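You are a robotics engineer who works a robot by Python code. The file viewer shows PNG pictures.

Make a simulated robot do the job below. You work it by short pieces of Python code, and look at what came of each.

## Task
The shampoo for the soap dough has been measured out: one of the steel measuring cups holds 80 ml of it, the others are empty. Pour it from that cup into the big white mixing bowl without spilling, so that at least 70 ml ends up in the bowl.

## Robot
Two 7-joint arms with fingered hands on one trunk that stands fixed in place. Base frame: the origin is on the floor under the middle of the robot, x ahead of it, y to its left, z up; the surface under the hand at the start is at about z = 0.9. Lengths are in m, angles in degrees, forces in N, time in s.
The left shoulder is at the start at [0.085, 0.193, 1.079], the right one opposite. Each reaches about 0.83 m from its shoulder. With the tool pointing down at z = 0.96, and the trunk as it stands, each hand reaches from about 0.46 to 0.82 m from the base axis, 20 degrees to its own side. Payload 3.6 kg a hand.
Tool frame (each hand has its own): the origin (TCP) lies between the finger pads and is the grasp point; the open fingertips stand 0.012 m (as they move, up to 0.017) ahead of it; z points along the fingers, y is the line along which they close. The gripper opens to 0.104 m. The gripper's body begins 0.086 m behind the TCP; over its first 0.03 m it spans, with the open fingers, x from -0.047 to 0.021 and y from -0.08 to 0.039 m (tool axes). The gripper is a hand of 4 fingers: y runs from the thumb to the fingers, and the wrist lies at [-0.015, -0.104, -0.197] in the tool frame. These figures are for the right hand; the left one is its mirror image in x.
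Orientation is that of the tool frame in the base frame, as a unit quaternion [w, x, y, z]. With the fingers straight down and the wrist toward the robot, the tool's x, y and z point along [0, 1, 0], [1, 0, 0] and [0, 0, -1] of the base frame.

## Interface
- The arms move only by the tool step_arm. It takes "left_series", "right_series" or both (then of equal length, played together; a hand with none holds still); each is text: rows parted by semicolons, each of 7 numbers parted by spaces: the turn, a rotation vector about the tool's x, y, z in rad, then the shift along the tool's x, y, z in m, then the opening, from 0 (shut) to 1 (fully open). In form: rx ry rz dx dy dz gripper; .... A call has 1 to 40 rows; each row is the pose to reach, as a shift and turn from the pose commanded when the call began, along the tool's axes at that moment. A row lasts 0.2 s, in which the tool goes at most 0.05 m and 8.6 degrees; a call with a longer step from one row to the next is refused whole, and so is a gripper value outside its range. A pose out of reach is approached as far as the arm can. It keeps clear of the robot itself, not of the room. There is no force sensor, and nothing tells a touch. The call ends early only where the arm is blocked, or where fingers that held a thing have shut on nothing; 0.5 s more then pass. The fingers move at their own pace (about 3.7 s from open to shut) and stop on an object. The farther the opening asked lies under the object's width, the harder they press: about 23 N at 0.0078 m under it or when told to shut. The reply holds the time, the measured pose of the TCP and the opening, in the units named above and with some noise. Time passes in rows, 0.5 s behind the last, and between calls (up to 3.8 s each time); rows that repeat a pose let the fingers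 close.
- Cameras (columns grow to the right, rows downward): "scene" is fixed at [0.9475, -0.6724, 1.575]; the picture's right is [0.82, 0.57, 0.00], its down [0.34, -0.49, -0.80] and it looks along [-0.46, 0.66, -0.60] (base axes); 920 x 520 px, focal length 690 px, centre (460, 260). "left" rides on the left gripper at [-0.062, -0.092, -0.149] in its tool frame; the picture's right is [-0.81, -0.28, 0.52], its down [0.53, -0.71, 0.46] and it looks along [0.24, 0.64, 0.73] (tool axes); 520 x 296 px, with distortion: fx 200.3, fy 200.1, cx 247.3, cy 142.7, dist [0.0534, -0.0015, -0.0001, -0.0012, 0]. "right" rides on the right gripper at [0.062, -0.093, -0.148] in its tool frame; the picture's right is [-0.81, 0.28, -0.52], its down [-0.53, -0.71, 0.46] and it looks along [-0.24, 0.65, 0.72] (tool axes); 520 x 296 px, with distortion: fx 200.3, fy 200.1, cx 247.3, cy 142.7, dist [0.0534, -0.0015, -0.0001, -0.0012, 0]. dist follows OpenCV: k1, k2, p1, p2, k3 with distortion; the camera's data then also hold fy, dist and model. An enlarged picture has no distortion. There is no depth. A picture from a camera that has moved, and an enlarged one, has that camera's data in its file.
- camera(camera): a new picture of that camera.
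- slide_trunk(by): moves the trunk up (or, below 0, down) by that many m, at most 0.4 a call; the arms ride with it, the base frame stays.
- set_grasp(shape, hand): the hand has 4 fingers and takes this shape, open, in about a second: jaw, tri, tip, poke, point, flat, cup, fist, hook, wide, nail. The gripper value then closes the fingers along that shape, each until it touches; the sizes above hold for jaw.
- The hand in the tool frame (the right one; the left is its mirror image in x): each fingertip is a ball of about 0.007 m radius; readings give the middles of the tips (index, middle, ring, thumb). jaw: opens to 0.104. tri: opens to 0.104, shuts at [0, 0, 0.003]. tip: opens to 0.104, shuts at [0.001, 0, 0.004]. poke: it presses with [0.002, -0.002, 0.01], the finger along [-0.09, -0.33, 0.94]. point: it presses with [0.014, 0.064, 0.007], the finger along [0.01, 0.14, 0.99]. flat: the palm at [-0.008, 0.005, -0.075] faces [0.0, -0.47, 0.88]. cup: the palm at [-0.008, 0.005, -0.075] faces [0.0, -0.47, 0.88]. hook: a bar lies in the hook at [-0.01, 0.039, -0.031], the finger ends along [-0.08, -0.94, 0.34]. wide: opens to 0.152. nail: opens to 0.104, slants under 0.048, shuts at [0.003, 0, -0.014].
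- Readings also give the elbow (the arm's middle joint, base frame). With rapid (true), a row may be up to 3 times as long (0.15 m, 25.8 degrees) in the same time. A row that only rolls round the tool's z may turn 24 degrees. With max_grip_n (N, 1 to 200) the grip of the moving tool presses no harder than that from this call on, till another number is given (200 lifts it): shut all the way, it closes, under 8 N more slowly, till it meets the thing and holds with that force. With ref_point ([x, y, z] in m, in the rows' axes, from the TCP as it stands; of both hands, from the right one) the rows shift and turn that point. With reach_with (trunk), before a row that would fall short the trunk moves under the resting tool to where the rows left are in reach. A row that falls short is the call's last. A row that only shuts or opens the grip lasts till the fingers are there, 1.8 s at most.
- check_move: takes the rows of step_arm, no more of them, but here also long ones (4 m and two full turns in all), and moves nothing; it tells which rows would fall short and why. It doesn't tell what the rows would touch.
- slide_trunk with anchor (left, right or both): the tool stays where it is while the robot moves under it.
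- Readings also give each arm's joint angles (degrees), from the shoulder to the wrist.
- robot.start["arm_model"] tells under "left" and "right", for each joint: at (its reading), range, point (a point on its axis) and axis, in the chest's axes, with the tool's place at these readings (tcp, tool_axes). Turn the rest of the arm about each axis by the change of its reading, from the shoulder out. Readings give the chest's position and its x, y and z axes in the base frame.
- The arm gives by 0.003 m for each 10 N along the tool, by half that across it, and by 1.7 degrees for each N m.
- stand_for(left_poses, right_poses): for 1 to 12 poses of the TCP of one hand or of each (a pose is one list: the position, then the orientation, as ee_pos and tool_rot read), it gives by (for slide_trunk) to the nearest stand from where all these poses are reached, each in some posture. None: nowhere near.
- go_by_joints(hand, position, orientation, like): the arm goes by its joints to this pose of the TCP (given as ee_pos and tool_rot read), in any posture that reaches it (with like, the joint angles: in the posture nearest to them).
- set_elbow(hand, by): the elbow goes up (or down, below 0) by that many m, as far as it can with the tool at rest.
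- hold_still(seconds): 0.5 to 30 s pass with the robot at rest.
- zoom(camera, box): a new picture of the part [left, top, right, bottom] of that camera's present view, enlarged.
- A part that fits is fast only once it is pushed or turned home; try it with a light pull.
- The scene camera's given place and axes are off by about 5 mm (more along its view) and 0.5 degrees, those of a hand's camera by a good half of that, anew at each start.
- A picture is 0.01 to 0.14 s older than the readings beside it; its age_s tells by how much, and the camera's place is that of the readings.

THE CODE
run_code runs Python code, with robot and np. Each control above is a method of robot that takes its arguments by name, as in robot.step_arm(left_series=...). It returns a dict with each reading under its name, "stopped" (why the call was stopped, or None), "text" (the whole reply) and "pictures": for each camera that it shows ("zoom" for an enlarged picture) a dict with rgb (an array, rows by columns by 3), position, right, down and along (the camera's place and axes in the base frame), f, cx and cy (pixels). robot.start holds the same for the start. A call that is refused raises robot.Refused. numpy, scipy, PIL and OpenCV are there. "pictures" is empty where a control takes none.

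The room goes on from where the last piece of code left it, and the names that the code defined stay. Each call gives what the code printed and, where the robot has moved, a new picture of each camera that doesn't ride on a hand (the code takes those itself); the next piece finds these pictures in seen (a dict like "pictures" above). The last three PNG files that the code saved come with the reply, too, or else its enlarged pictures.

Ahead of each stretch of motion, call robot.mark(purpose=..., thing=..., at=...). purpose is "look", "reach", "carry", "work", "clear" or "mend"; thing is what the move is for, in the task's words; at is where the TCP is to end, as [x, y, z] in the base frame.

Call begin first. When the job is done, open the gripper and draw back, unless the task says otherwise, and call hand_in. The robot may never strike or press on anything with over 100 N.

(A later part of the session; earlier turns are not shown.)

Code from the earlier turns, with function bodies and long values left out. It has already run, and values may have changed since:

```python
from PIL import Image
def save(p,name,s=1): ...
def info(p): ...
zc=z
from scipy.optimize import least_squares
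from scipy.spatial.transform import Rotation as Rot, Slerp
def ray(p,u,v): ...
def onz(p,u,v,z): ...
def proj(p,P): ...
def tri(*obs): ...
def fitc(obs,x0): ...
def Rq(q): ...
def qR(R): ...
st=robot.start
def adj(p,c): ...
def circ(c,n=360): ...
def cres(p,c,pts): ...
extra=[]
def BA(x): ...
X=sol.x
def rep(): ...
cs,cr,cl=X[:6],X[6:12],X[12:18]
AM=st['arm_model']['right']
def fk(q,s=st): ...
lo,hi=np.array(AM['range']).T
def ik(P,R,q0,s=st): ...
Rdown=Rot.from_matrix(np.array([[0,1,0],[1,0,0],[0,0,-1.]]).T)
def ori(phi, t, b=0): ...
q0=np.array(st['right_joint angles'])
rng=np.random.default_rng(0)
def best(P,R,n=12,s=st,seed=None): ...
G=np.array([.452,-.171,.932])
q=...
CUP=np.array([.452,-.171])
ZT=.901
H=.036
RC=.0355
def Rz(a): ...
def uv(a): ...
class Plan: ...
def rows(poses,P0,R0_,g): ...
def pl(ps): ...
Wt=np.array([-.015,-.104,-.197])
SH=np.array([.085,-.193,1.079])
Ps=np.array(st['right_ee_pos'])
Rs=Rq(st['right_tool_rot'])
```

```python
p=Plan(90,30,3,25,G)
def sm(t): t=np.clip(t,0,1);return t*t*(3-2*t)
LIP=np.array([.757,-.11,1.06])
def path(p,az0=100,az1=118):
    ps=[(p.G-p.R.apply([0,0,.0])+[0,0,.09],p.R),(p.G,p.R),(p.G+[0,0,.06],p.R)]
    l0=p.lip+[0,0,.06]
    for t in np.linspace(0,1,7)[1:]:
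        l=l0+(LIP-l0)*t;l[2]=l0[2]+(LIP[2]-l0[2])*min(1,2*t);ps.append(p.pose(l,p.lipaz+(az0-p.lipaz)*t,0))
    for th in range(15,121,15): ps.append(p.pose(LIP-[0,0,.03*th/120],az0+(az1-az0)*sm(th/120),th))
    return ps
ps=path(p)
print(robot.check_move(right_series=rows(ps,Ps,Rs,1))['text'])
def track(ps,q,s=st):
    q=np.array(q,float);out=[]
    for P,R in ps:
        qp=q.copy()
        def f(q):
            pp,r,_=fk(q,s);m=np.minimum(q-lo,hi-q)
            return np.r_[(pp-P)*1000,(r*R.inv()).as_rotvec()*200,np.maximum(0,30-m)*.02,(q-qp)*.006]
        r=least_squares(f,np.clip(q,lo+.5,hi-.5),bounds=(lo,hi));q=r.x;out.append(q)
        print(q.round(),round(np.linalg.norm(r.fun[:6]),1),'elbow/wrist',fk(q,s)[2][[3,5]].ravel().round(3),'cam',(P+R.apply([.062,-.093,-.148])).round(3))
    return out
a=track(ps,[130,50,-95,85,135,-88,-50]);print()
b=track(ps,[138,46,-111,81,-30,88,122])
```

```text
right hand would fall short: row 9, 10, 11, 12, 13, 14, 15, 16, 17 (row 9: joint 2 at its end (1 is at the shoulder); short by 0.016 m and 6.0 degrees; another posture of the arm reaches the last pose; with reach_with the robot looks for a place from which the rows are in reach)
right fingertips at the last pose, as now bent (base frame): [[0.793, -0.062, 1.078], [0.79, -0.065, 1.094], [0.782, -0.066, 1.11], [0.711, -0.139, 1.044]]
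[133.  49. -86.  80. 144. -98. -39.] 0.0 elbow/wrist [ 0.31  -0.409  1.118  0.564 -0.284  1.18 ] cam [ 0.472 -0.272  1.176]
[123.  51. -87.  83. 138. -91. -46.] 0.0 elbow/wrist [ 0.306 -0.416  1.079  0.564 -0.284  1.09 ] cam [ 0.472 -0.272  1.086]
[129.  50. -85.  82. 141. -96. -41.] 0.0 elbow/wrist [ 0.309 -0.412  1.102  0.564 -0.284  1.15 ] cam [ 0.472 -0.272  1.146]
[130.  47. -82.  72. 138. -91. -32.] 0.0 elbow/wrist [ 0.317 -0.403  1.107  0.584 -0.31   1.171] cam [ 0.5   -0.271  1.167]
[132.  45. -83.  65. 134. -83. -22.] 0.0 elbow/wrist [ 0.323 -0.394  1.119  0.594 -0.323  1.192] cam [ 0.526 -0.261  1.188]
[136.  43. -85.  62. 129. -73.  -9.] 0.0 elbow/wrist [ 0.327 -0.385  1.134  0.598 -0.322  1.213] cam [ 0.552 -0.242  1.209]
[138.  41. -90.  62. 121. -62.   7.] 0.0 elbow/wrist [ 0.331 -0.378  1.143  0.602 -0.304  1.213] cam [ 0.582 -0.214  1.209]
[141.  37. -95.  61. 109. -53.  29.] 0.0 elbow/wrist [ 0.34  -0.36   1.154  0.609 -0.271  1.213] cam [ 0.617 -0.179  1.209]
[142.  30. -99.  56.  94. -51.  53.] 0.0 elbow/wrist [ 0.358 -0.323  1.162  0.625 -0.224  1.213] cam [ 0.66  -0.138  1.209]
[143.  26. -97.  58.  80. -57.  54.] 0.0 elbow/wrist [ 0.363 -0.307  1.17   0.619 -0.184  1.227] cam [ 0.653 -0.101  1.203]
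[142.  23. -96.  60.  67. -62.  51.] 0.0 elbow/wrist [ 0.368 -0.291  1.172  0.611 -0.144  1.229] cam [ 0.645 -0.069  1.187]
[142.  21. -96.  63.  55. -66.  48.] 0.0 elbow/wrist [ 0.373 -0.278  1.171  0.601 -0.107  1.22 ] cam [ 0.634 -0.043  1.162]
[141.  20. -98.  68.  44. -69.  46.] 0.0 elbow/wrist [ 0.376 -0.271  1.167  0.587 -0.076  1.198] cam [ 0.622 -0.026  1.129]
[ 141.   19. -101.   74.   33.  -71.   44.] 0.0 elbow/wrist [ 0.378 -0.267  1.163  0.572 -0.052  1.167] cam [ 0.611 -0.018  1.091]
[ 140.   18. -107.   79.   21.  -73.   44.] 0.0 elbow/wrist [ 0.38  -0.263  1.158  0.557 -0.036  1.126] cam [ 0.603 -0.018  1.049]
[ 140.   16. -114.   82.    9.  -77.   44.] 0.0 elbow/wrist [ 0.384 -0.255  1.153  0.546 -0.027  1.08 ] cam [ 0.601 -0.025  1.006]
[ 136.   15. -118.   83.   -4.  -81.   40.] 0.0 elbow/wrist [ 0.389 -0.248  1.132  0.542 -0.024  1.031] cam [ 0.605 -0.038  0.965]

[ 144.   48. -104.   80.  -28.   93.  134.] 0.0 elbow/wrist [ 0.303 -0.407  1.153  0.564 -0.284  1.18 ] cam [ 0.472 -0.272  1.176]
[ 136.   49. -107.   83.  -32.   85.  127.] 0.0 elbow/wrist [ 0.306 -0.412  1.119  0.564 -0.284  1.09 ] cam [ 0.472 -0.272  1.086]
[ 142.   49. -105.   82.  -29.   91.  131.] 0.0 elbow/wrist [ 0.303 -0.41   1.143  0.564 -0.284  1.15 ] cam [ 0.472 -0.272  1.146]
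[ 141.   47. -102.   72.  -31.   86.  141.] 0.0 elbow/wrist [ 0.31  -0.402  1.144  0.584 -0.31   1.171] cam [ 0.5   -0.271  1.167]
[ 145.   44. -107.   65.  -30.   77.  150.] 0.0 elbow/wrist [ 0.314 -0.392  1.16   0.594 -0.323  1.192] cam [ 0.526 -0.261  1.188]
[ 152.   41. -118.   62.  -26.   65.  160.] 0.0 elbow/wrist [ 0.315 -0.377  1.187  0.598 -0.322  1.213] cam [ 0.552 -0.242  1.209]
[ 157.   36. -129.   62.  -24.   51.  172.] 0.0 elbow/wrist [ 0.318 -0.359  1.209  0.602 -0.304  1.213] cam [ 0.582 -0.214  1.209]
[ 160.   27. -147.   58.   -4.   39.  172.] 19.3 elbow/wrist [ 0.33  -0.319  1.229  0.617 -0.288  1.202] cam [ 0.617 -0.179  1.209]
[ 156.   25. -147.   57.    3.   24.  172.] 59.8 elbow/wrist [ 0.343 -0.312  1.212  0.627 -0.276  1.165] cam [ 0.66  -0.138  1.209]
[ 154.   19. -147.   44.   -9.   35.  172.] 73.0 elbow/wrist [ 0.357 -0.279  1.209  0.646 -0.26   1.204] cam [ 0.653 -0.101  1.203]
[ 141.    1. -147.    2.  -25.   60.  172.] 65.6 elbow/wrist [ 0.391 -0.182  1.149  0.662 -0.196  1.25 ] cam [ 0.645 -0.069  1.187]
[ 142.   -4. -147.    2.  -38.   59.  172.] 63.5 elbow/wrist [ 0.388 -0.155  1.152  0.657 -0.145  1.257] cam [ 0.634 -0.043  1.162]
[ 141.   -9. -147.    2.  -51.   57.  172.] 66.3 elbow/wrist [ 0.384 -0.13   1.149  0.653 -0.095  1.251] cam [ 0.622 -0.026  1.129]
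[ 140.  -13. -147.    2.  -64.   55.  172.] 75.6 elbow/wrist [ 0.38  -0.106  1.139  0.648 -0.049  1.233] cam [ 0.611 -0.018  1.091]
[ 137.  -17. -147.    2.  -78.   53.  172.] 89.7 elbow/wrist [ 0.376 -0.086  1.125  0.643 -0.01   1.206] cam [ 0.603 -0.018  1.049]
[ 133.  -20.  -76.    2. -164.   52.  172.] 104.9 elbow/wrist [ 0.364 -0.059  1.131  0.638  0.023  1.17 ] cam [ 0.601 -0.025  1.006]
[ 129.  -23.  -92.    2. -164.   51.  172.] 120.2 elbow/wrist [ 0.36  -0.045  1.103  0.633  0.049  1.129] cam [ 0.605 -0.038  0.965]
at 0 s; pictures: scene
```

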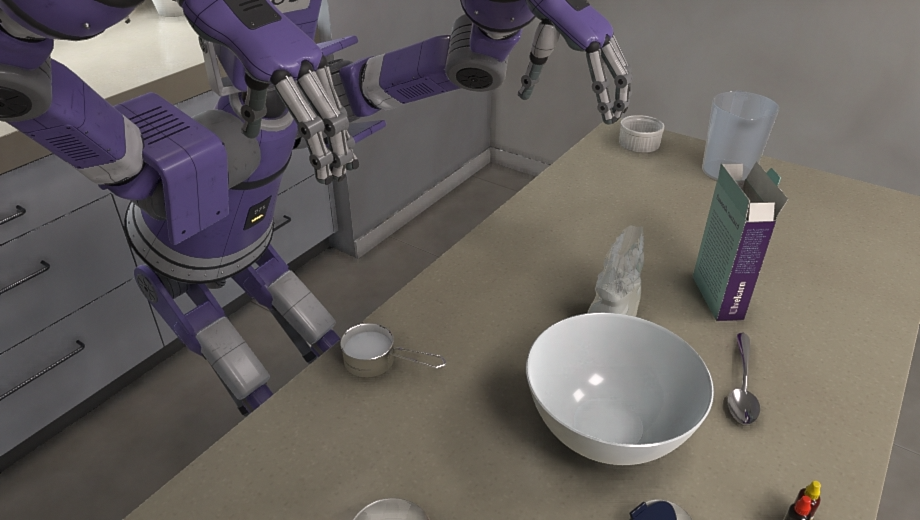

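```python
PRE=G+[0.0,0,.10]
for like in ([133,49,-86,80,144,-98,-39],[120,49,-65,80,135,-98,-39],[100,49,-40,80,120,-100,-39]):
    q1,e=ik(PRE,p.R,np.array(like,float));print(q1.round(),e)
    for t in np.linspace(0,1,11):
        P,R,pts=fk(q0+(q1-q0)*t);print('  ',round(t,1),P.round(3),R.apply([0,0,1]).round(2),pts[[3,5]].ravel().round(3))
```

```text
[134.  48. -86.  79. 144. -99. -39.] 5.53050839673265e-06
   0.0 [ 0.501 -0.287  1.293] [ 0.  0. -1.] [ 0.17  -0.371  1.324  0.396 -0.302  1.49 ]
   0.1 [ 0.457 -0.384  1.283] [ 0.01  0.09 -1.  ] [ 0.122 -0.414  1.299  0.35  -0.408  1.478]
   0.2 [ 0.417 -0.453  1.244] [ 0.    0.22 -0.98] [ 0.087 -0.45   1.259  0.311 -0.5    1.436]
   0.3 [ 0.393 -0.49   1.188] [-0.02  0.36 -0.93] [ 0.069 -0.478  1.21   0.292 -0.57   1.371]
   0.4 [ 0.389 -0.493  1.127] [-0.07  0.48 -0.87] [ 0.072 -0.497  1.158  0.3   -0.61   1.296]
   0.5 [ 0.402 -0.467  1.074] [-0.15  0.57 -0.81] [ 0.094 -0.505  1.111  0.335 -0.618  1.225]
   0.6 [ 0.425 -0.417  1.038] [-0.26  0.59 -0.76] [ 0.132 -0.503  1.076  0.39  -0.592  1.172]
   0.7 [ 0.446 -0.352  1.021] [-0.38  0.55 -0.75] [ 0.18  -0.492  1.059  0.452 -0.538  1.145]
   0.8 [ 0.458 -0.284  1.018] [-0.47  0.43 -0.77] [ 0.23  -0.471  1.062  0.508 -0.462  1.144]
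   0.9 [ 0.46  -0.221  1.024] [-0.51  0.26 -0.82] [ 0.276 -0.442  1.084  0.546 -0.374  1.162]
   1.0 [ 0.452 -0.171  1.032] [-0.5   0.05 -0.86] [ 0.31  -0.407  1.122  0.564 -0.284  1.19 ]
[ 123.   47.  -68.   79.  136. -104.  -32.] 3.0880058445280315e-05
   0.0 [ 0.501 -0.287  1.293] [ 0.  0. -1.] [ 0.17  -0.371  1.324  0.396 -0.302  1.49 ]
   0.1 [ 0.459 -0.38   1.282] [ 0.    0.09 -1.  ] [ 0.126 -0.414  1.298  0.353 -0.404  1.478]
   0.2 [ 0.42  -0.447  1.246] [-0.01  0.21 -0.98] [ 0.093 -0.45   1.259  0.316 -0.493  1.438]
   0.3 [ 0.396 -0.485  1.192] [-0.03  0.34 -0.94] [ 0.076 -0.478  1.21   0.297 -0.561  1.378]
   0.4 [ 0.39  -0.491  1.133] [-0.09  0.46 -0.88] [ 0.078 -0.497  1.158  0.303 -0.602  1.307]
   0.5 [ 0.4   -0.469  1.081] [-0.17  0.54 -0.82] [ 0.098 -0.505  1.11   0.334 -0.613  1.238]
   0.6 [ 0.419 -0.424  1.043] [-0.27  0.57 -0.78] [ 0.134 -0.503  1.072  0.385 -0.593  1.185]
   0.7 [ 0.44  -0.364  1.022] [-0.38  0.53 -0.76] [ 0.18  -0.491  1.049  0.444 -0.545  1.153]
   0.8 [ 0.454 -0.296  1.017] [-0.47  0.42 -0.77] [ 0.231 -0.469  1.044  0.501 -0.472  1.147]
   0.9 [ 0.458 -0.229  1.022] [-0.52  0.26 -0.82] [ 0.279 -0.439  1.058  0.543 -0.382  1.162]
   1.0 [ 0.452 -0.171  1.032] [-0.5   0.05 -0.86] [ 0.32  -0.401  1.087  0.564 -0.284  1.19 ]
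[ 111.   41.  -46.   79.  126. -113.  -24.] 7.576914400057626e-05
   0.0 [ 0.501 -0.287  1.293] [ 0.  0. -1.] [ 0.17  -0.371  1.324  0.396 -0.302  1.49 ]
   0.1 [ 0.46  -0.377  1.281] [-0.    0.09 -1.  ] [ 0.129 -0.416  1.296  0.355 -0.402  1.477]
   0.2 [ 0.422 -0.443  1.245] [-0.02  0.21 -0.98] [ 0.1   -0.453  1.255  0.321 -0.489  1.439]
   0.3 [ 0.398 -0.48   1.192] [-0.05  0.34 -0.94] [ 0.085 -0.481  1.205  0.303 -0.556  1.38 ]
   0.4 [ 0.389 -0.488  1.135] [-0.11  0.45 -0.88] [ 0.087 -0.499  1.151  0.307 -0.597  1.312]
   0.5 [ 0.396 -0.469  1.082] [-0.19  0.53 -0.82] [ 0.107 -0.506  1.1    0.335 -0.61   1.244]
   0.6 [ 0.413 -0.428  1.042] [-0.3   0.56 -0.78] [ 0.142 -0.501  1.058  0.382 -0.594  1.189]
   0.7 [ 0.433 -0.371  1.019] [-0.4   0.52 -0.75] [ 0.187 -0.486  1.029  0.44  -0.549  1.155]
   0.8 [ 0.449 -0.305  1.013] [-0.49  0.41 -0.77] [ 0.238 -0.46   1.017  0.497 -0.478  1.146]
   0.9 [ 0.456 -0.236  1.019] [-0.53  0.25 -0.81] [ 0.289 -0.424  1.022  0.541 -0.388  1.16 ]
   1.0 [ 0.452 -0.171  1.032] [-0.5   0.05 -0.86] [ 0.334 -0.381  1.044  0.564 -0.284  1.19 ]
at 0 s; pictures: none, as the robot has not moved
```

```python
PRE=G+[0.015,0,.09]
robot.mark(purpose='reach',thing='steel measuring cup with the shampoo',at=[float(v) for v in G])
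r=robot.go_by_joints(hand='right',position=[float(v) for v in PRE],orientation=[float(v) for v in qR(p.R)],like=[132,48,-86,78,143,-98,-39])
print(r['text'])
R1=robot.camera(camera='right')['pictures']['right'];save(R1,'r.png',2);print(info(R1))
print(proj(adj(R1,cr),circ(X[18:22],8)))
z1=robot.zoom(camera='scene',box=[270,230,510,400])['pictures']['zoom'];save(z1,'z.png')
```

```text
t: 4.0
left_ee_pos: [0.5995, 0.0652, 1.2303]
left_tool_rot: [-0.001, 0.707, 0.707, 0.0]
left_gripper_width: 0.1037
left_shape: jaw
left_fingertips: [[-0.0059, 0.0578, 0.0022], [0.011, 0.0595, 0.004], [0.0277, 0.0601, -0.0006], [0.0008, -0.0592, 0.0025]]
left_joint angles: [143.4, 7.8, -43.3, 59.5, 49.1, -115.1, 34.9]
left_elbow: [0.3708, 0.2159, 1.2057]
right_ee_pos: [0.4672, -0.1703, 1.0225]
right_tool_rot: [-0.261, -0.009, 0.965, 0.026]
right_gripper_width: 0.1039
right_shape: jaw
right_fingertips: [[0.0058, 0.0578, 0.0036], [-0.0111, 0.0593, 0.0041], [-0.0281, 0.0587, 0.0006], [0.0003, -0.0593, 0.0024]]
right_joint angles: [130.8, 45.7, -82.6, 74.6, 141.6, -101.0, -40.1]
right_elbow: [0.3195, -0.3959, 1.1129]
trunk travel left (down, up): [-0.309, 0.227]
chest position: [0.0685, -0.0009, 1.0907]
chest axes: [[0.8311, 0.0, -0.5561], [0.0, 1.0, -0.0001], [0.5561, 0.0001, 0.8311]]
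{'position': array([ 0.4903, -0.2728,  1.1757]), 'right': array([0.9595, 0.2769, 0.0529]), 'down': array([ 0.2335, -0.6753, -0.6996]), 'along': array([-0.1579,  0.6836, -0.7125]), 'f': 200.3, 'cx': 247.3, 'cy': 142.7, 'fy': 200.1, 'dist': array([ 0.0534, -0.0015, -0.0001, -0.0012,  0.    ]), 'model': 'radial', 'age_s': 0.045}
[[259.1963 225.6443]
 [255.9398 203.9561]
 [239.5974 191.5728]
 [218.8725 193.0661]
 [203.1225 208.2297]
 [201.8956 231.1054]
 [219.2467 247.8711]
 [244.4865 245.168 ]]
at 4 s; pictures: scene, r.png, z.png
```

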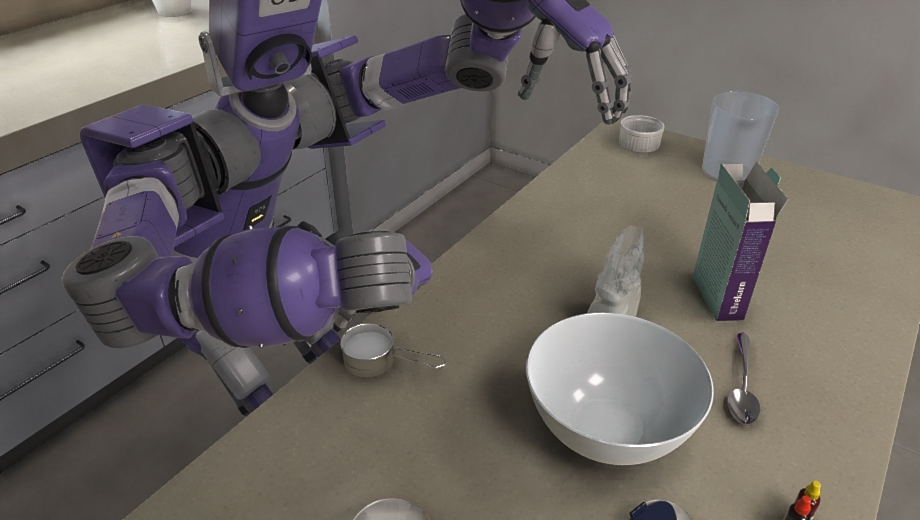

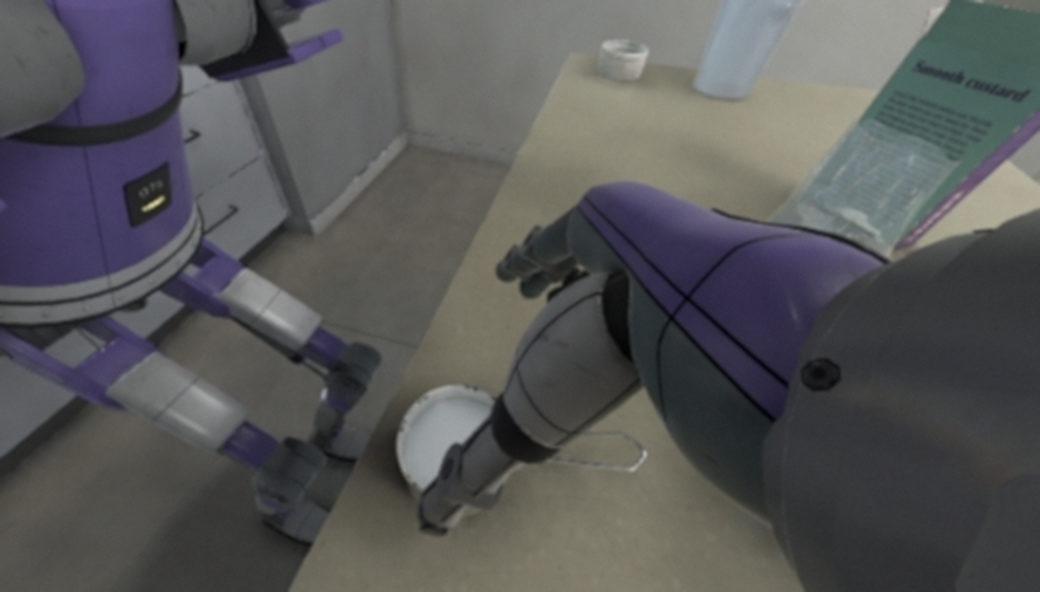

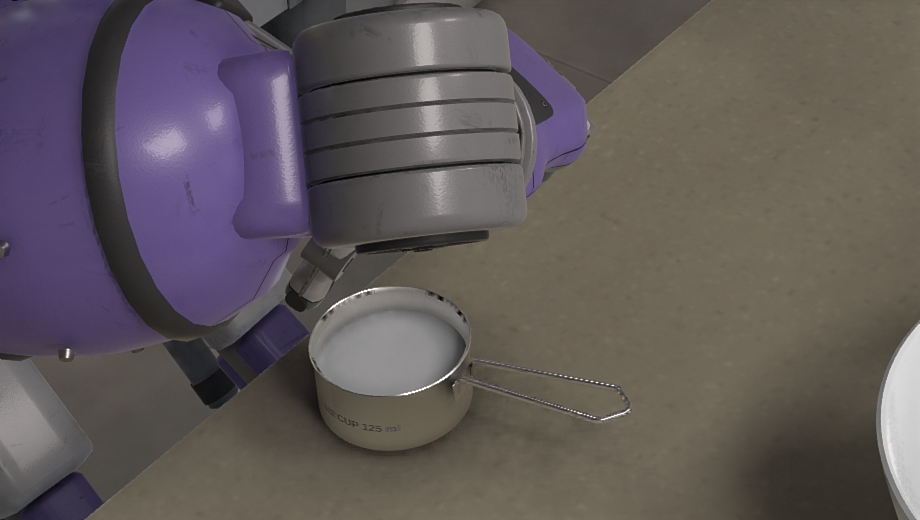

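```python
from PIL import ImageDraw
def over(pic,name,sets,s=2):
    im=Image.fromarray(np.array(pic['rgb']).astype('uint8'));im=im.resize((im.width*s,im.height*s),Image.LANCZOS);d=ImageDraw.Draw(im)
    for P,c in sets:
        for u,v in proj(pic,P)*s: d.ellipse([u-1.5,v-1.5,u+1.5,v+1.5],fill=c)
    im.save(name)
def tips(r): return Rq(r['right_tool_rot']).apply(r['right_fingertips'])+r['right_ee_pos']
z2=robot.zoom(camera='right',box=[180,180,340,272])['pictures']['zoom']
over(adj(z2,cr),'a.png',[(circ(X[18:22],24),'red'),(X[26:29],'red'),(tips(r),'lime')])
z3=robot.zoom(camera='right',box=[220,100,320,160])['pictures']['zoom']
over(adj(z3,cr),'b.png',[(tips(r),'lime')])
print(proj(adj(z1,cs),tips(r)))
r1=r
print(robot.check_move(right_series=rows(ps[1:],PRE,p.R,1))['text'])
```

```text
[[477.7913 122.5093]
 [507.7165 147.8306]
 [538.0805 171.5987]
 [306.2563 289.5386]]
every row is in reach
right fingertips at the last pose, as now bent (base frame): [[0.794, -0.061, 1.077], [0.79, -0.065, 1.094], [0.783, -0.065, 1.11], [0.712, -0.138, 1.043]]
at 4 s; pictures: scene, a.png, b.png
```

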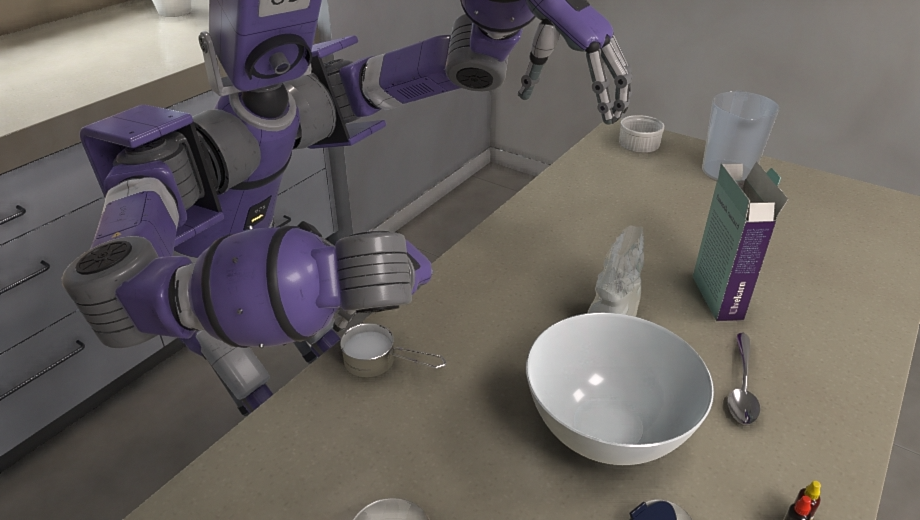

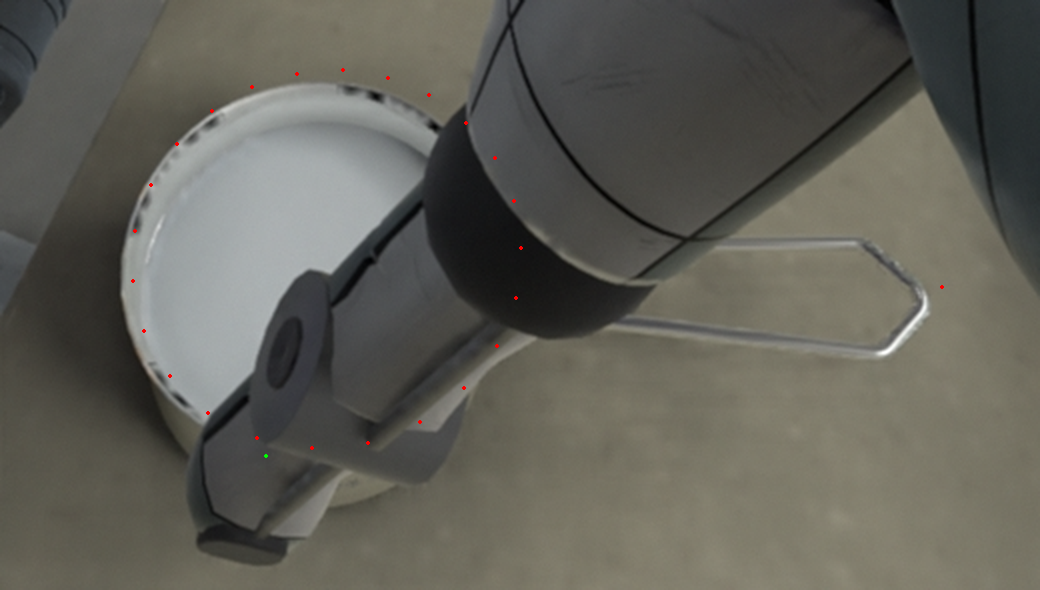

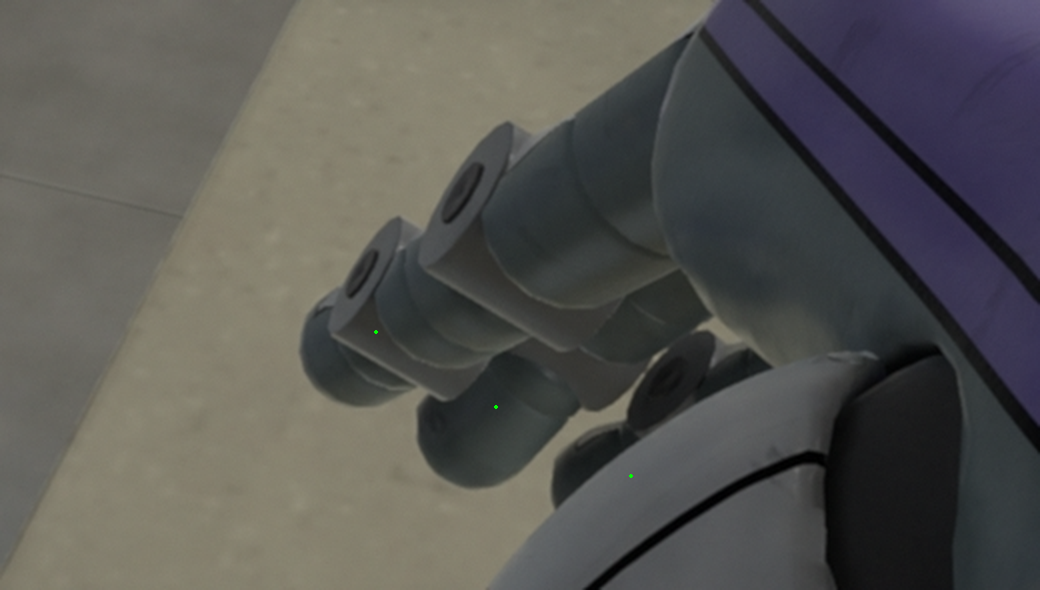

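```python
cup2=np.array([(122,290),(130,228),(160,165),(210,115),(265,89),(320,82),(380,92),(430,118),(132,340),(165,392),(195,420)])/2
T1=tips(r1)
def e1(x):
    c=x[6:12]
    return [cres(adj(z2,c),x[18:22],cup2)/1.5,(proj(adj(z2,c),x[26:29])[0]-(462.5,152.5))/2,
      (proj(adj(z3,c),T1[:3])-np.array([(358,347),(477,428),(610,488)])/2).ravel()/4,(proj(adj(z2,c),T1[3])[0]-(127.5,240))/5,
      (proj(adj(z1,x[:6]),T1[3])[0]-(307,290))/5]
extra[:]=[e1]
sol=least_squares(BA,X,x_scale=.01);X=sol.x;sd=np.sqrt(np.diag(np.linalg.inv(sol.jac.T@sol.jac)));rep()
cs,cr,cl=X[:6],X[6:12],X[12:18]
over(adj(zc,cs),'a.png',[(circ(X[18:22],36),'red'),(circ([X[18],X[19],X[29],X[30]],36),'lime'),(circ([X[18],X[19],X[20]-.012,.0338],36),'blue')],1)
d=X[26:28]-X[18:20];print('handle az',np.degrees(np.arctan2(d[1],d[0])),np.linalg.norm(d))
tp=np.array([[.006,.042,.008],[-.011,.042,.008],[-.028,.037,.004],[0,-.042,.006]])
for a in(25,30):print(a,ori(90,-a,3).apply(tp))
```

```text
cs [-0.0037 -0.0058  0.0028  0.0073  0.0066 -0.0012] [0.0021 0.0019 0.0021 0.0023 0.0024 0.0022]
cr [ 0.0006 -0.0029  0.0014 -0.0022 -0.0002 -0.0048] [0.0009 0.0009 0.001  0.0028 0.0033 0.0018]
cl [-0.0012 -0.0004 -0.0021 -0.0014  0.0001 -0.0004] [0.0022 0.0021 0.0021 0.0042 0.004  0.0045]
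cup [ 0.4519 -0.1712  0.9369  0.0356] [0.0006 0.0007 0.0017 0.0002]
bowl [ 0.7746 -0.0983  1.0032  0.1058] [0.0009 0.0014 0.0015 0.0004]
ht [ 0.563  -0.1453  0.9356] [0.0007 0.001  0.0017]
zt rb ex [0.9008 0.0338 0.3894] [0.0021 0.0007 0.0011]
25.509748985039177 145
handle az 13.126128996175662 0.11405772785653898
25 [[-0.0088  0.0422 -0.0025]
 [ 0.0066  0.0426 -0.0097]
 [ 0.0237  0.0378 -0.0135]
 [-0.0025 -0.0417 -0.0076]]
30 [[-0.0092  0.0421 -0.0017]
 [ 0.0055  0.0426 -0.0102]
 [ 0.0222  0.0379 -0.0155]
 [-0.003  -0.0417 -0.0074]]
at 4 s; pictures: a.png
```

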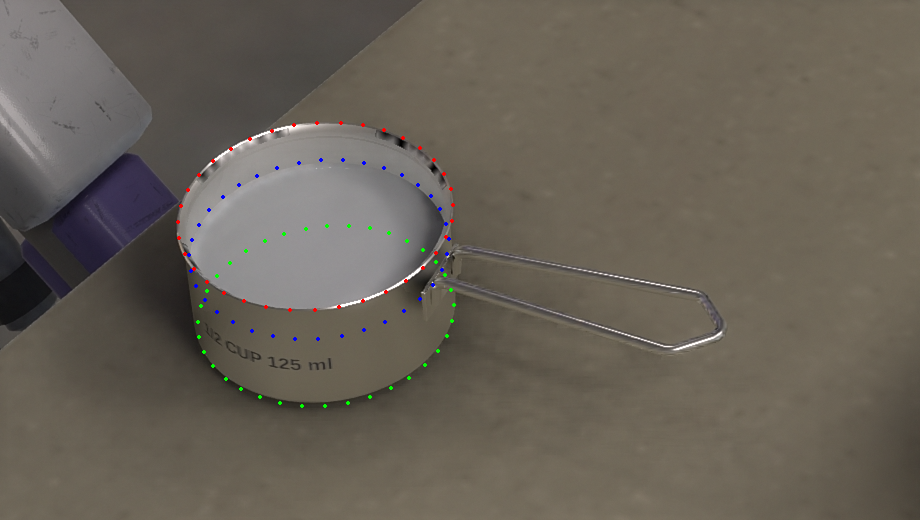

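```python
G=np.array([.4505,-.1713,.9285]);p=Plan(90,30,3,25,G)
cur=[PRE.copy(),p.R]
def go(poses,g,**k):
    r=robot.step_arm(right_series=rows(poses,cur[0],cur[1],g),**k)
    cur[0],cur[1]=np.array(poses[-1][0]),poses[-1][1]
    print('t',r['t'],'stopped',r['stopped'],'pos',r['right_ee_pos'],'err',np.array(r['right_ee_pos'])-cur[0],np.degrees((Rq(r['right_tool_rot'])*cur[1].inv()).as_rotvec()).round(2),'w',r['right_gripper_width'],'\n',r['right_fingertips'],r['right_joint angles'],r['chest position'])
    return r
def look(box=None,name='r.png'):
    pic=robot.camera(camera='right')['pictures']['right'] if box is None else robot.zoom(camera='right',box=box)['pictures']['zoom']
    save(pic,name,2);return adj(pic,cr)
n=8
r=go([(PRE+(G-PRE)*sm(i/n),p.R) for i in range(1,n+1)],1)
z4=look([150,115,350,275]);over(z4,'r.png',[(circ(X[18:22],24),'red'),(tips(r),'lime')])
save(robot.zoom(camera='scene',box=[270,270,510,420])['pictures']['zoom'],'z.png')
```

```text
t 5.9 stopped None pos [0.4505, -0.172, 0.9291] err [ 0.     -0.0007  0.0006] [0.09 0.27 0.01] w 0.1039 
 [[0.0058, 0.0578, 0.0036], [-0.0111, 0.0593, 0.0041], [-0.0281, 0.0587, 0.0006], [0.0003, -0.0593, 0.0024]] [120.7, 50.5, -84.3, 83.2, 136.7, -91.9, -45.7] [0.0681, -0.0001, 1.0914]
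at 6 s; pictures: scene, r.png, z.png
```

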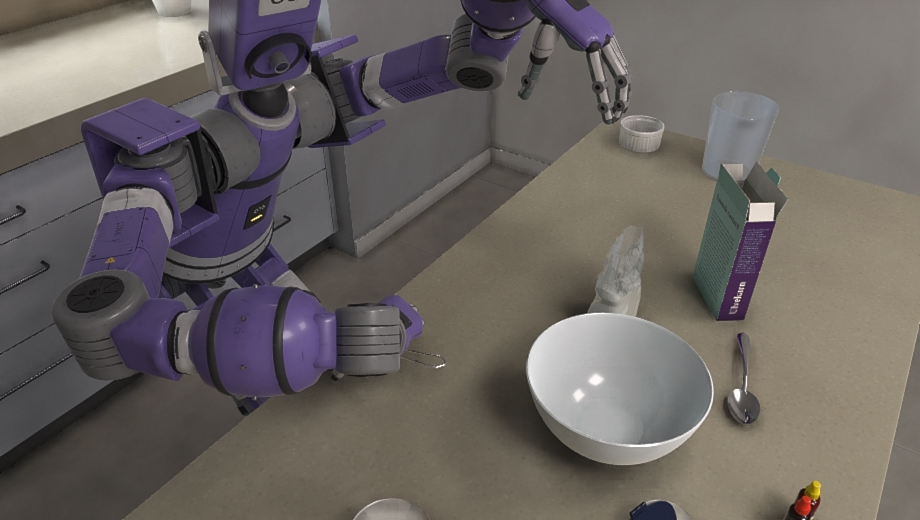

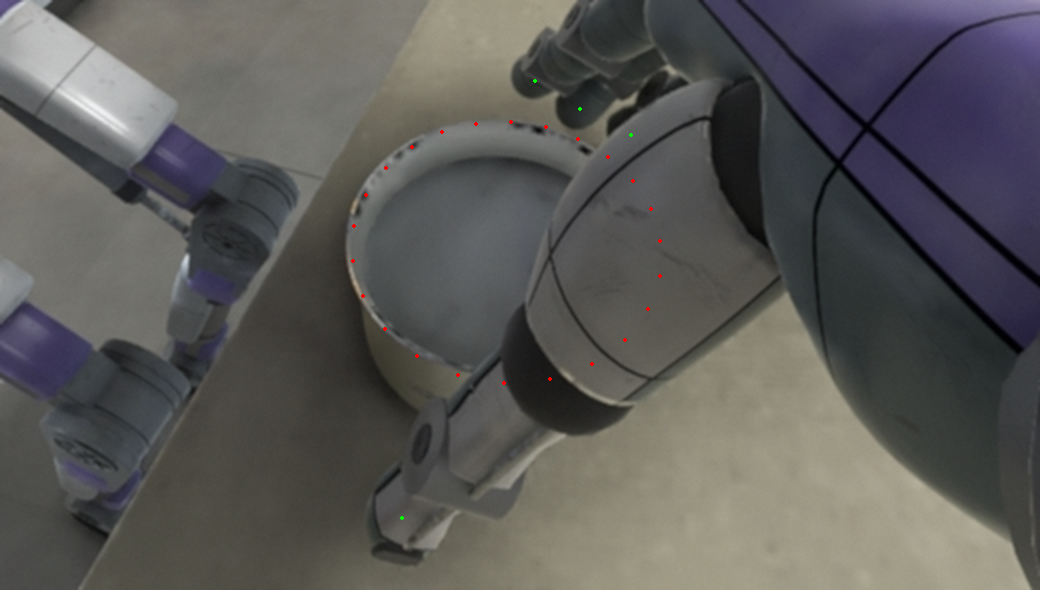

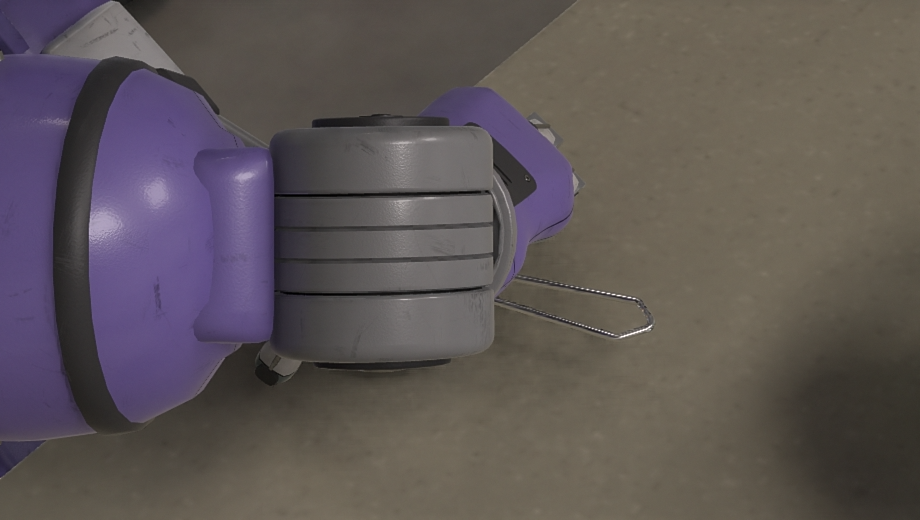

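```python
r=go([(G,p.R)],0,max_grip_n=15)
z5=look([150,115,350,275]);over(z5,'r.png',[(circ(X[18:22],24),'red'),(tips(r),'lime')]);print(tips(r))
zs=adj(robot.zoom(camera='scene',box=[270,270,510,420])['pictures']['zoom'],cs);over(zs,'z.png',[(X[26:29],'red')],1)
```

```text
t 8.0 stopped None pos [0.4502, -0.1719, 0.9291] err [-0.0003 -0.0006  0.0006] [0.09 0.27 0.01] w 0.0625 
 [[0.0056, 0.0401, 0.0043], [-0.0102, 0.0401, 0.0033], [-0.0275, 0.0351, 0.0003], [0.0001, -0.0374, 0.0039]] [120.7, 50.6, -84.3, 83.3, 136.7, -91.9, -45.7] [0.068, -0.0001, 1.0914]
[[ 0.4432 -0.1318  0.9304]
 [ 0.4573 -0.1314  0.9233]
 [ 0.4738 -0.1361  0.9169]
 [ 0.4481 -0.2091  0.9238]]
at 8 s; pictures: scene, r.png, z.png
```

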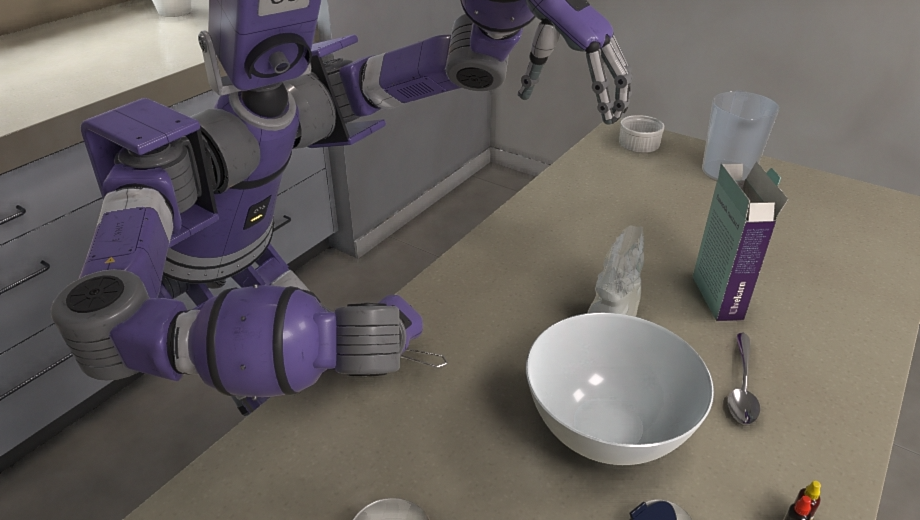

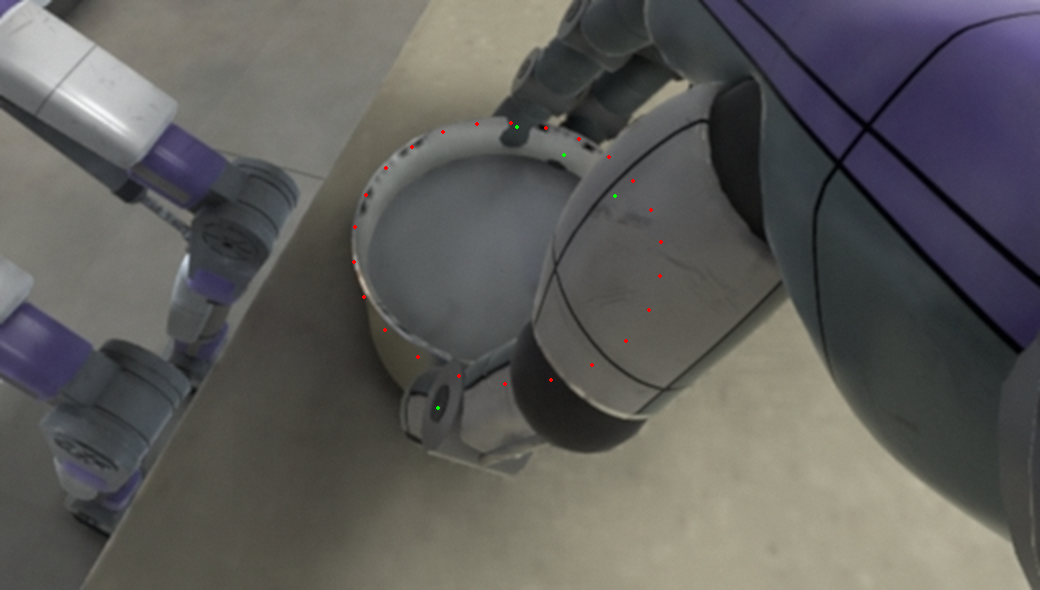

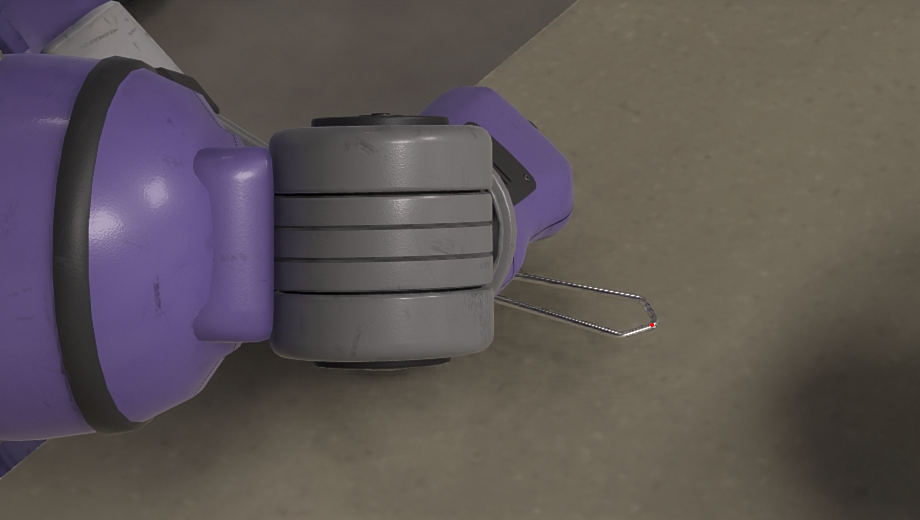

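```python
LIP=np.array([.759,-.115,1.062])
p=Plan(90,30,3,25,G,C=[.4525,-.1703,.9365])
robot.mark(purpose='carry',thing='steel measuring cup with the shampoo',at=[float(v) for v in p.pose(LIP,100,0)[0]])
n=7
r=go([(G+np.array([0,0,.06])*sm(i/n),p.R) for i in range(1,n+1)],0)
def cupring(r,n=24,dz=0,rad=RC):
    P=circ([*p.C[:2],p.C[2]+dz,rad],n);return Rq(r['right_tool_rot']).apply(p.R.inv().apply(P-p.G))+r['right_ee_pos']
def carried(r,P): return Rq(r['right_tool_rot']).apply(p.R.inv().apply(P-p.G))+r['right_ee_pos']
HT=X[26:29]+[.001,.001,0]
z6=look([150,115,350,275]);over(z6,'r.png',[(cupring(r),'red'),(tips(r),'lime')])
zs=adj(robot.zoom(camera='scene',box=[270,240,510,390])['pictures']['zoom'],cs);over(zs,'z.png',[(carried(r,HT),'red')],1)
```

```text
t 9.7 stopped None pos [0.4506, -0.1716, 0.9882] err [ 0.0001 -0.0003 -0.0003] [0.09 0.27 0.01] w 0.0612 
 [[0.006, 0.0391, 0.0038], [-0.0102, 0.0401, 0.0033], [-0.0269, 0.0344, 0.0], [0.0004, -0.0392, 0.003]] [125.9, 49.8, -82.2, 81.8, 139.6, -96.5, -40.8] [0.0678, 0.0, 1.0945]
at 10 s; pictures: scene, r.png, z.png
```

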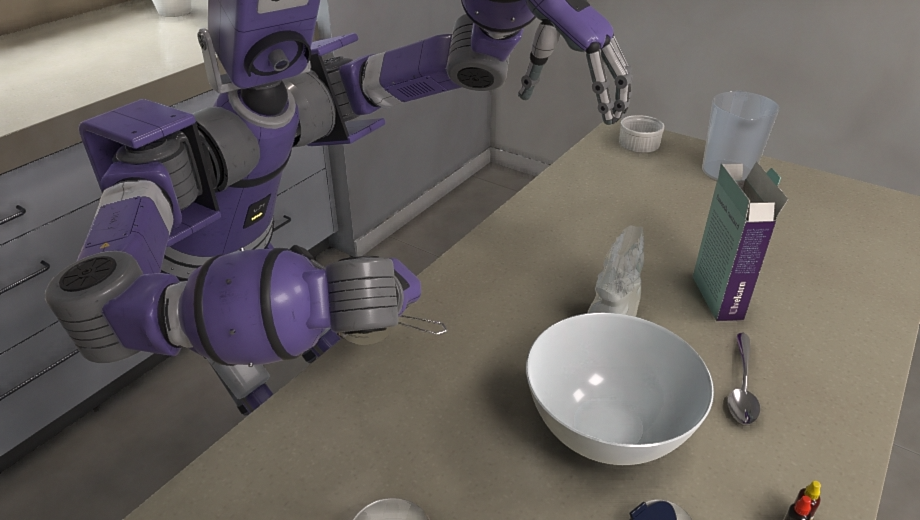

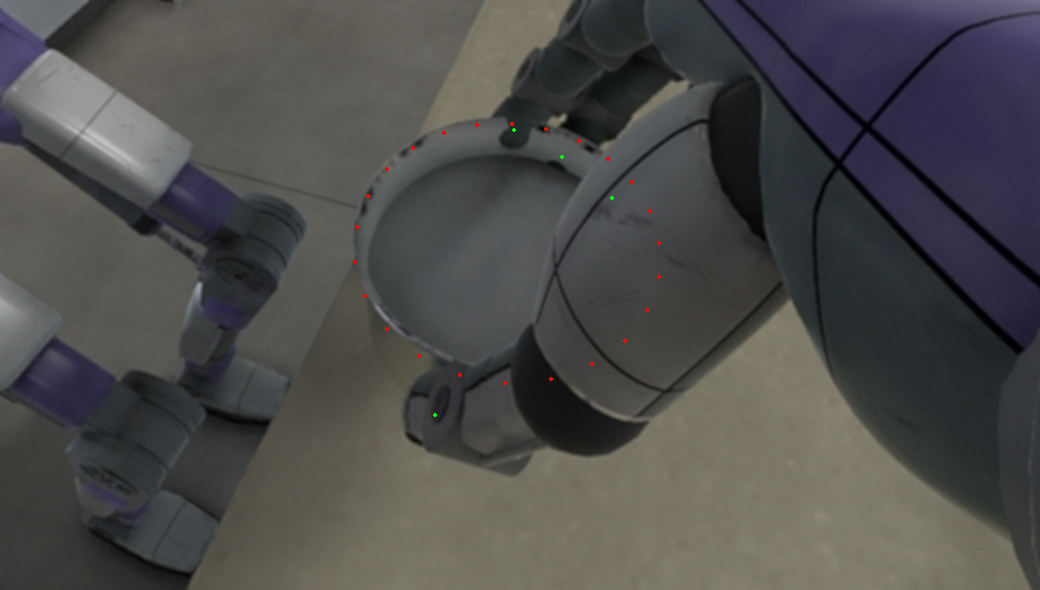

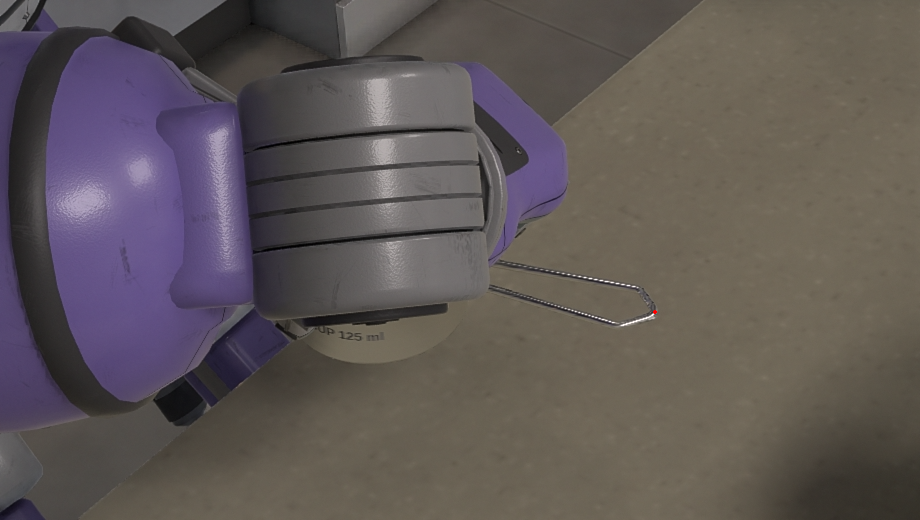

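```python
BW=X[22:26].copy()
hand=np.array([(0,-.039,.003,.008),(.002,-.046,-.02,.012),(.003,-.044,-.04,.012),(.003,-.042,-.06,.014),(.002,-.038,-.08,.019),(0,-.035,-.10,.022),(0,-.06,-.11,.024),(-.015,-.071,-.153,.05),(-.015,-.104,-.197,.06),(.062,-.093,-.148,.025),
 (.006,.04,.004,.008),(.01,.05,-.02,.011),(.012,.05,-.045,.012),(.01,.03,-.085,.016),(.005,0,-.095,.02),(-.027,.035,0,.008)])
bowlpts=np.vstack([circ([BW[0],BW[1],BW[2]-h,BW[3]*np.sqrt(1-(h/.112)**2)],90) for h in np.arange(0,.1,.01)])
bagpts=np.array([(x,y,z) for x in np.arange(.67,.735,.01) for y in np.arange(.025,.145,.01) for z in np.arange(.9,1.051,.01)])
lh=np.array([(x,y,z) for x in np.arange(.53,.675,.02) for y in(.04,.11) for z in np.arange(1.22,1.37,.02)])
cuppts=np.vstack([circ([*p.C[:2],p.C[2]-h,RC],24) for h in(0,H)]+[p.C+(HT-p.C)*t for t in np.linspace(.3,1,6)])
from scipy.spatial.distance import cdist
def clear(P,R):
    Hh=R.apply(hand[:,:3])+P;Cc=R.apply(p.R.inv().apply(cuppts-p.G))+P
    f=lambda O:(cdist(Hh,O)-hand[:,3:]).min()
    return np.array([f(bowlpts),cdist(Cc,bowlpts).min(),f(bagpts),f(lh),(Hh[:,2]-hand[:,3]).min()-.9,np.linalg.norm(P+R.apply(Wt)-SH)]).round(3)
def pour(th):
    az=100+12*sm(th/115)
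    z=np.interp(th,[0,20,50,80,100,120],[1.062,1.056,1.038,1.028,1.030,1.040])
    lip=np.array([.759+.008*sm(th/60),-.115+.008*sm(th/110),z])
    return p.pose(lip,az,th)
l0=p.lip+[0,0,.06];c0=p.C+[0,0,.06];c1=LIP-RC*uv(100)
def carry(t):
    s=sm(t);az=p.lipaz+(100-p.lipaz)*s
    c=c0+(c1-c0)*s;c[2]=c0[2]+(c1[2]-c0[2])*sm(t/.42)
    return p.pose(c+RC*uv(az),az,0)
CAR=[carry(i/22) for i in range(1,23)]
print('hand-bowl cup-bowl bag left table reach')
for q in CAR[::2]:print(clear(*q))
for th in range(0,121,10):print(th,clear(*pour(th)))
print(robot.check_move(right_series=rows(CAR+[pour(t) for t in range(8,121,8)],*cur,0))['text'])
```

```text
hand-bowl cup-bowl bag left table reach
[0.154 0.108 0.235 0.226 0.071 0.491]
[0.16  0.095 0.227 0.217 0.085 0.499]
[0.142 0.081 0.205 0.207 0.106 0.511]
[0.108 0.075 0.182 0.199 0.125 0.523]
[0.073 0.075 0.159 0.198 0.134 0.53 ]
[0.043 0.042 0.149 0.203 0.134 0.532]
[0.031 0.023 0.151 0.212 0.134 0.534]
[0.036 0.023 0.156 0.206 0.134 0.537]
[0.038 0.023 0.165 0.184 0.134 0.544]
[0.039 0.026 0.158 0.167 0.134 0.552]
[0.038 0.029 0.154 0.158 0.134 0.558]
0 [0.037 0.029 0.153 0.157 0.134 0.559]
10 [0.045 0.035 0.155 0.132 0.141 0.557]
20 [0.054 0.041 0.154 0.11  0.141 0.556]
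30 [0.056 0.043 0.138 0.092 0.139 0.553]
40 [0.056 0.045 0.112 0.083 0.136 0.55 ]
50 [0.056 0.047 0.085 0.074 0.134 0.546]
60 [0.057 0.05  0.062 0.056 0.134 0.54 ]
70 [0.058 0.054 0.043 0.046 0.134 0.533]
80 [0.056 0.057 0.032 0.049 0.133 0.526]
90 [0.056 0.063 0.032 0.06  0.113 0.521]
100 [0.046 0.068 0.034 0.08  0.088 0.517]
110 [0.037 0.077 0.025 0.101 0.068 0.516]
120 [0.027 0.083 0.021 0.125 0.05  0.517]
every row is in reach
right fingertips at the last pose, as now bent (base frame): [[0.796, -0.078, 1.081], [0.792, -0.08, 1.097], [0.78, -0.083, 1.11], [0.736, -0.123, 1.06]]
at 10 s; pictures: scene
```

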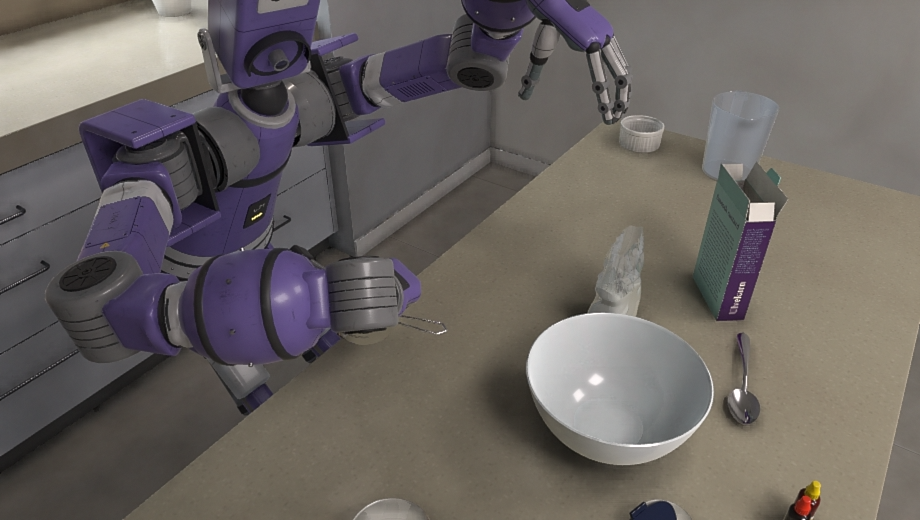

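```python
r=go(CAR,0)
z7=look();over(z7,'r.png',[(cupring(r),'red'),(circ(BW,48),'blue')])
def sc(r,box=[470,220,790,480],name='z.png'):
    zs=adj(robot.zoom(camera='scene',box=box)['pictures']['zoom'],cs);l=carried(r,p.lip)
    over(zs,name,[(carried(r,HT),'red'),(cupring(r),'red'),(np.array([l,[l[0],l[1],.906]]),'blue')],1);return zs
zs=sc(r)
save(robot.zoom(camera='left',box=[270,0,520,180])['pictures']['zoom'],'l.png',2)
```

```text
t 14.6 stopped None pos [0.7642, -0.1474, 1.0541] err [-0.0005  0.0004  0.0001] [0.15 0.04 0.17] w 0.0611 
 [[0.006, 0.0391, 0.0038], [-0.0102, 0.0401, 0.0033], [-0.0269, 0.0344, 0.0], [0.0004, -0.0392, 0.003]] [143.8, 29.5, -105.5, 55.9, 99.6, -47.2, 52.1] [0.0677, 0.0001, 1.0945]
at 15 s; pictures: scene, r.png, z.png, l.png
```

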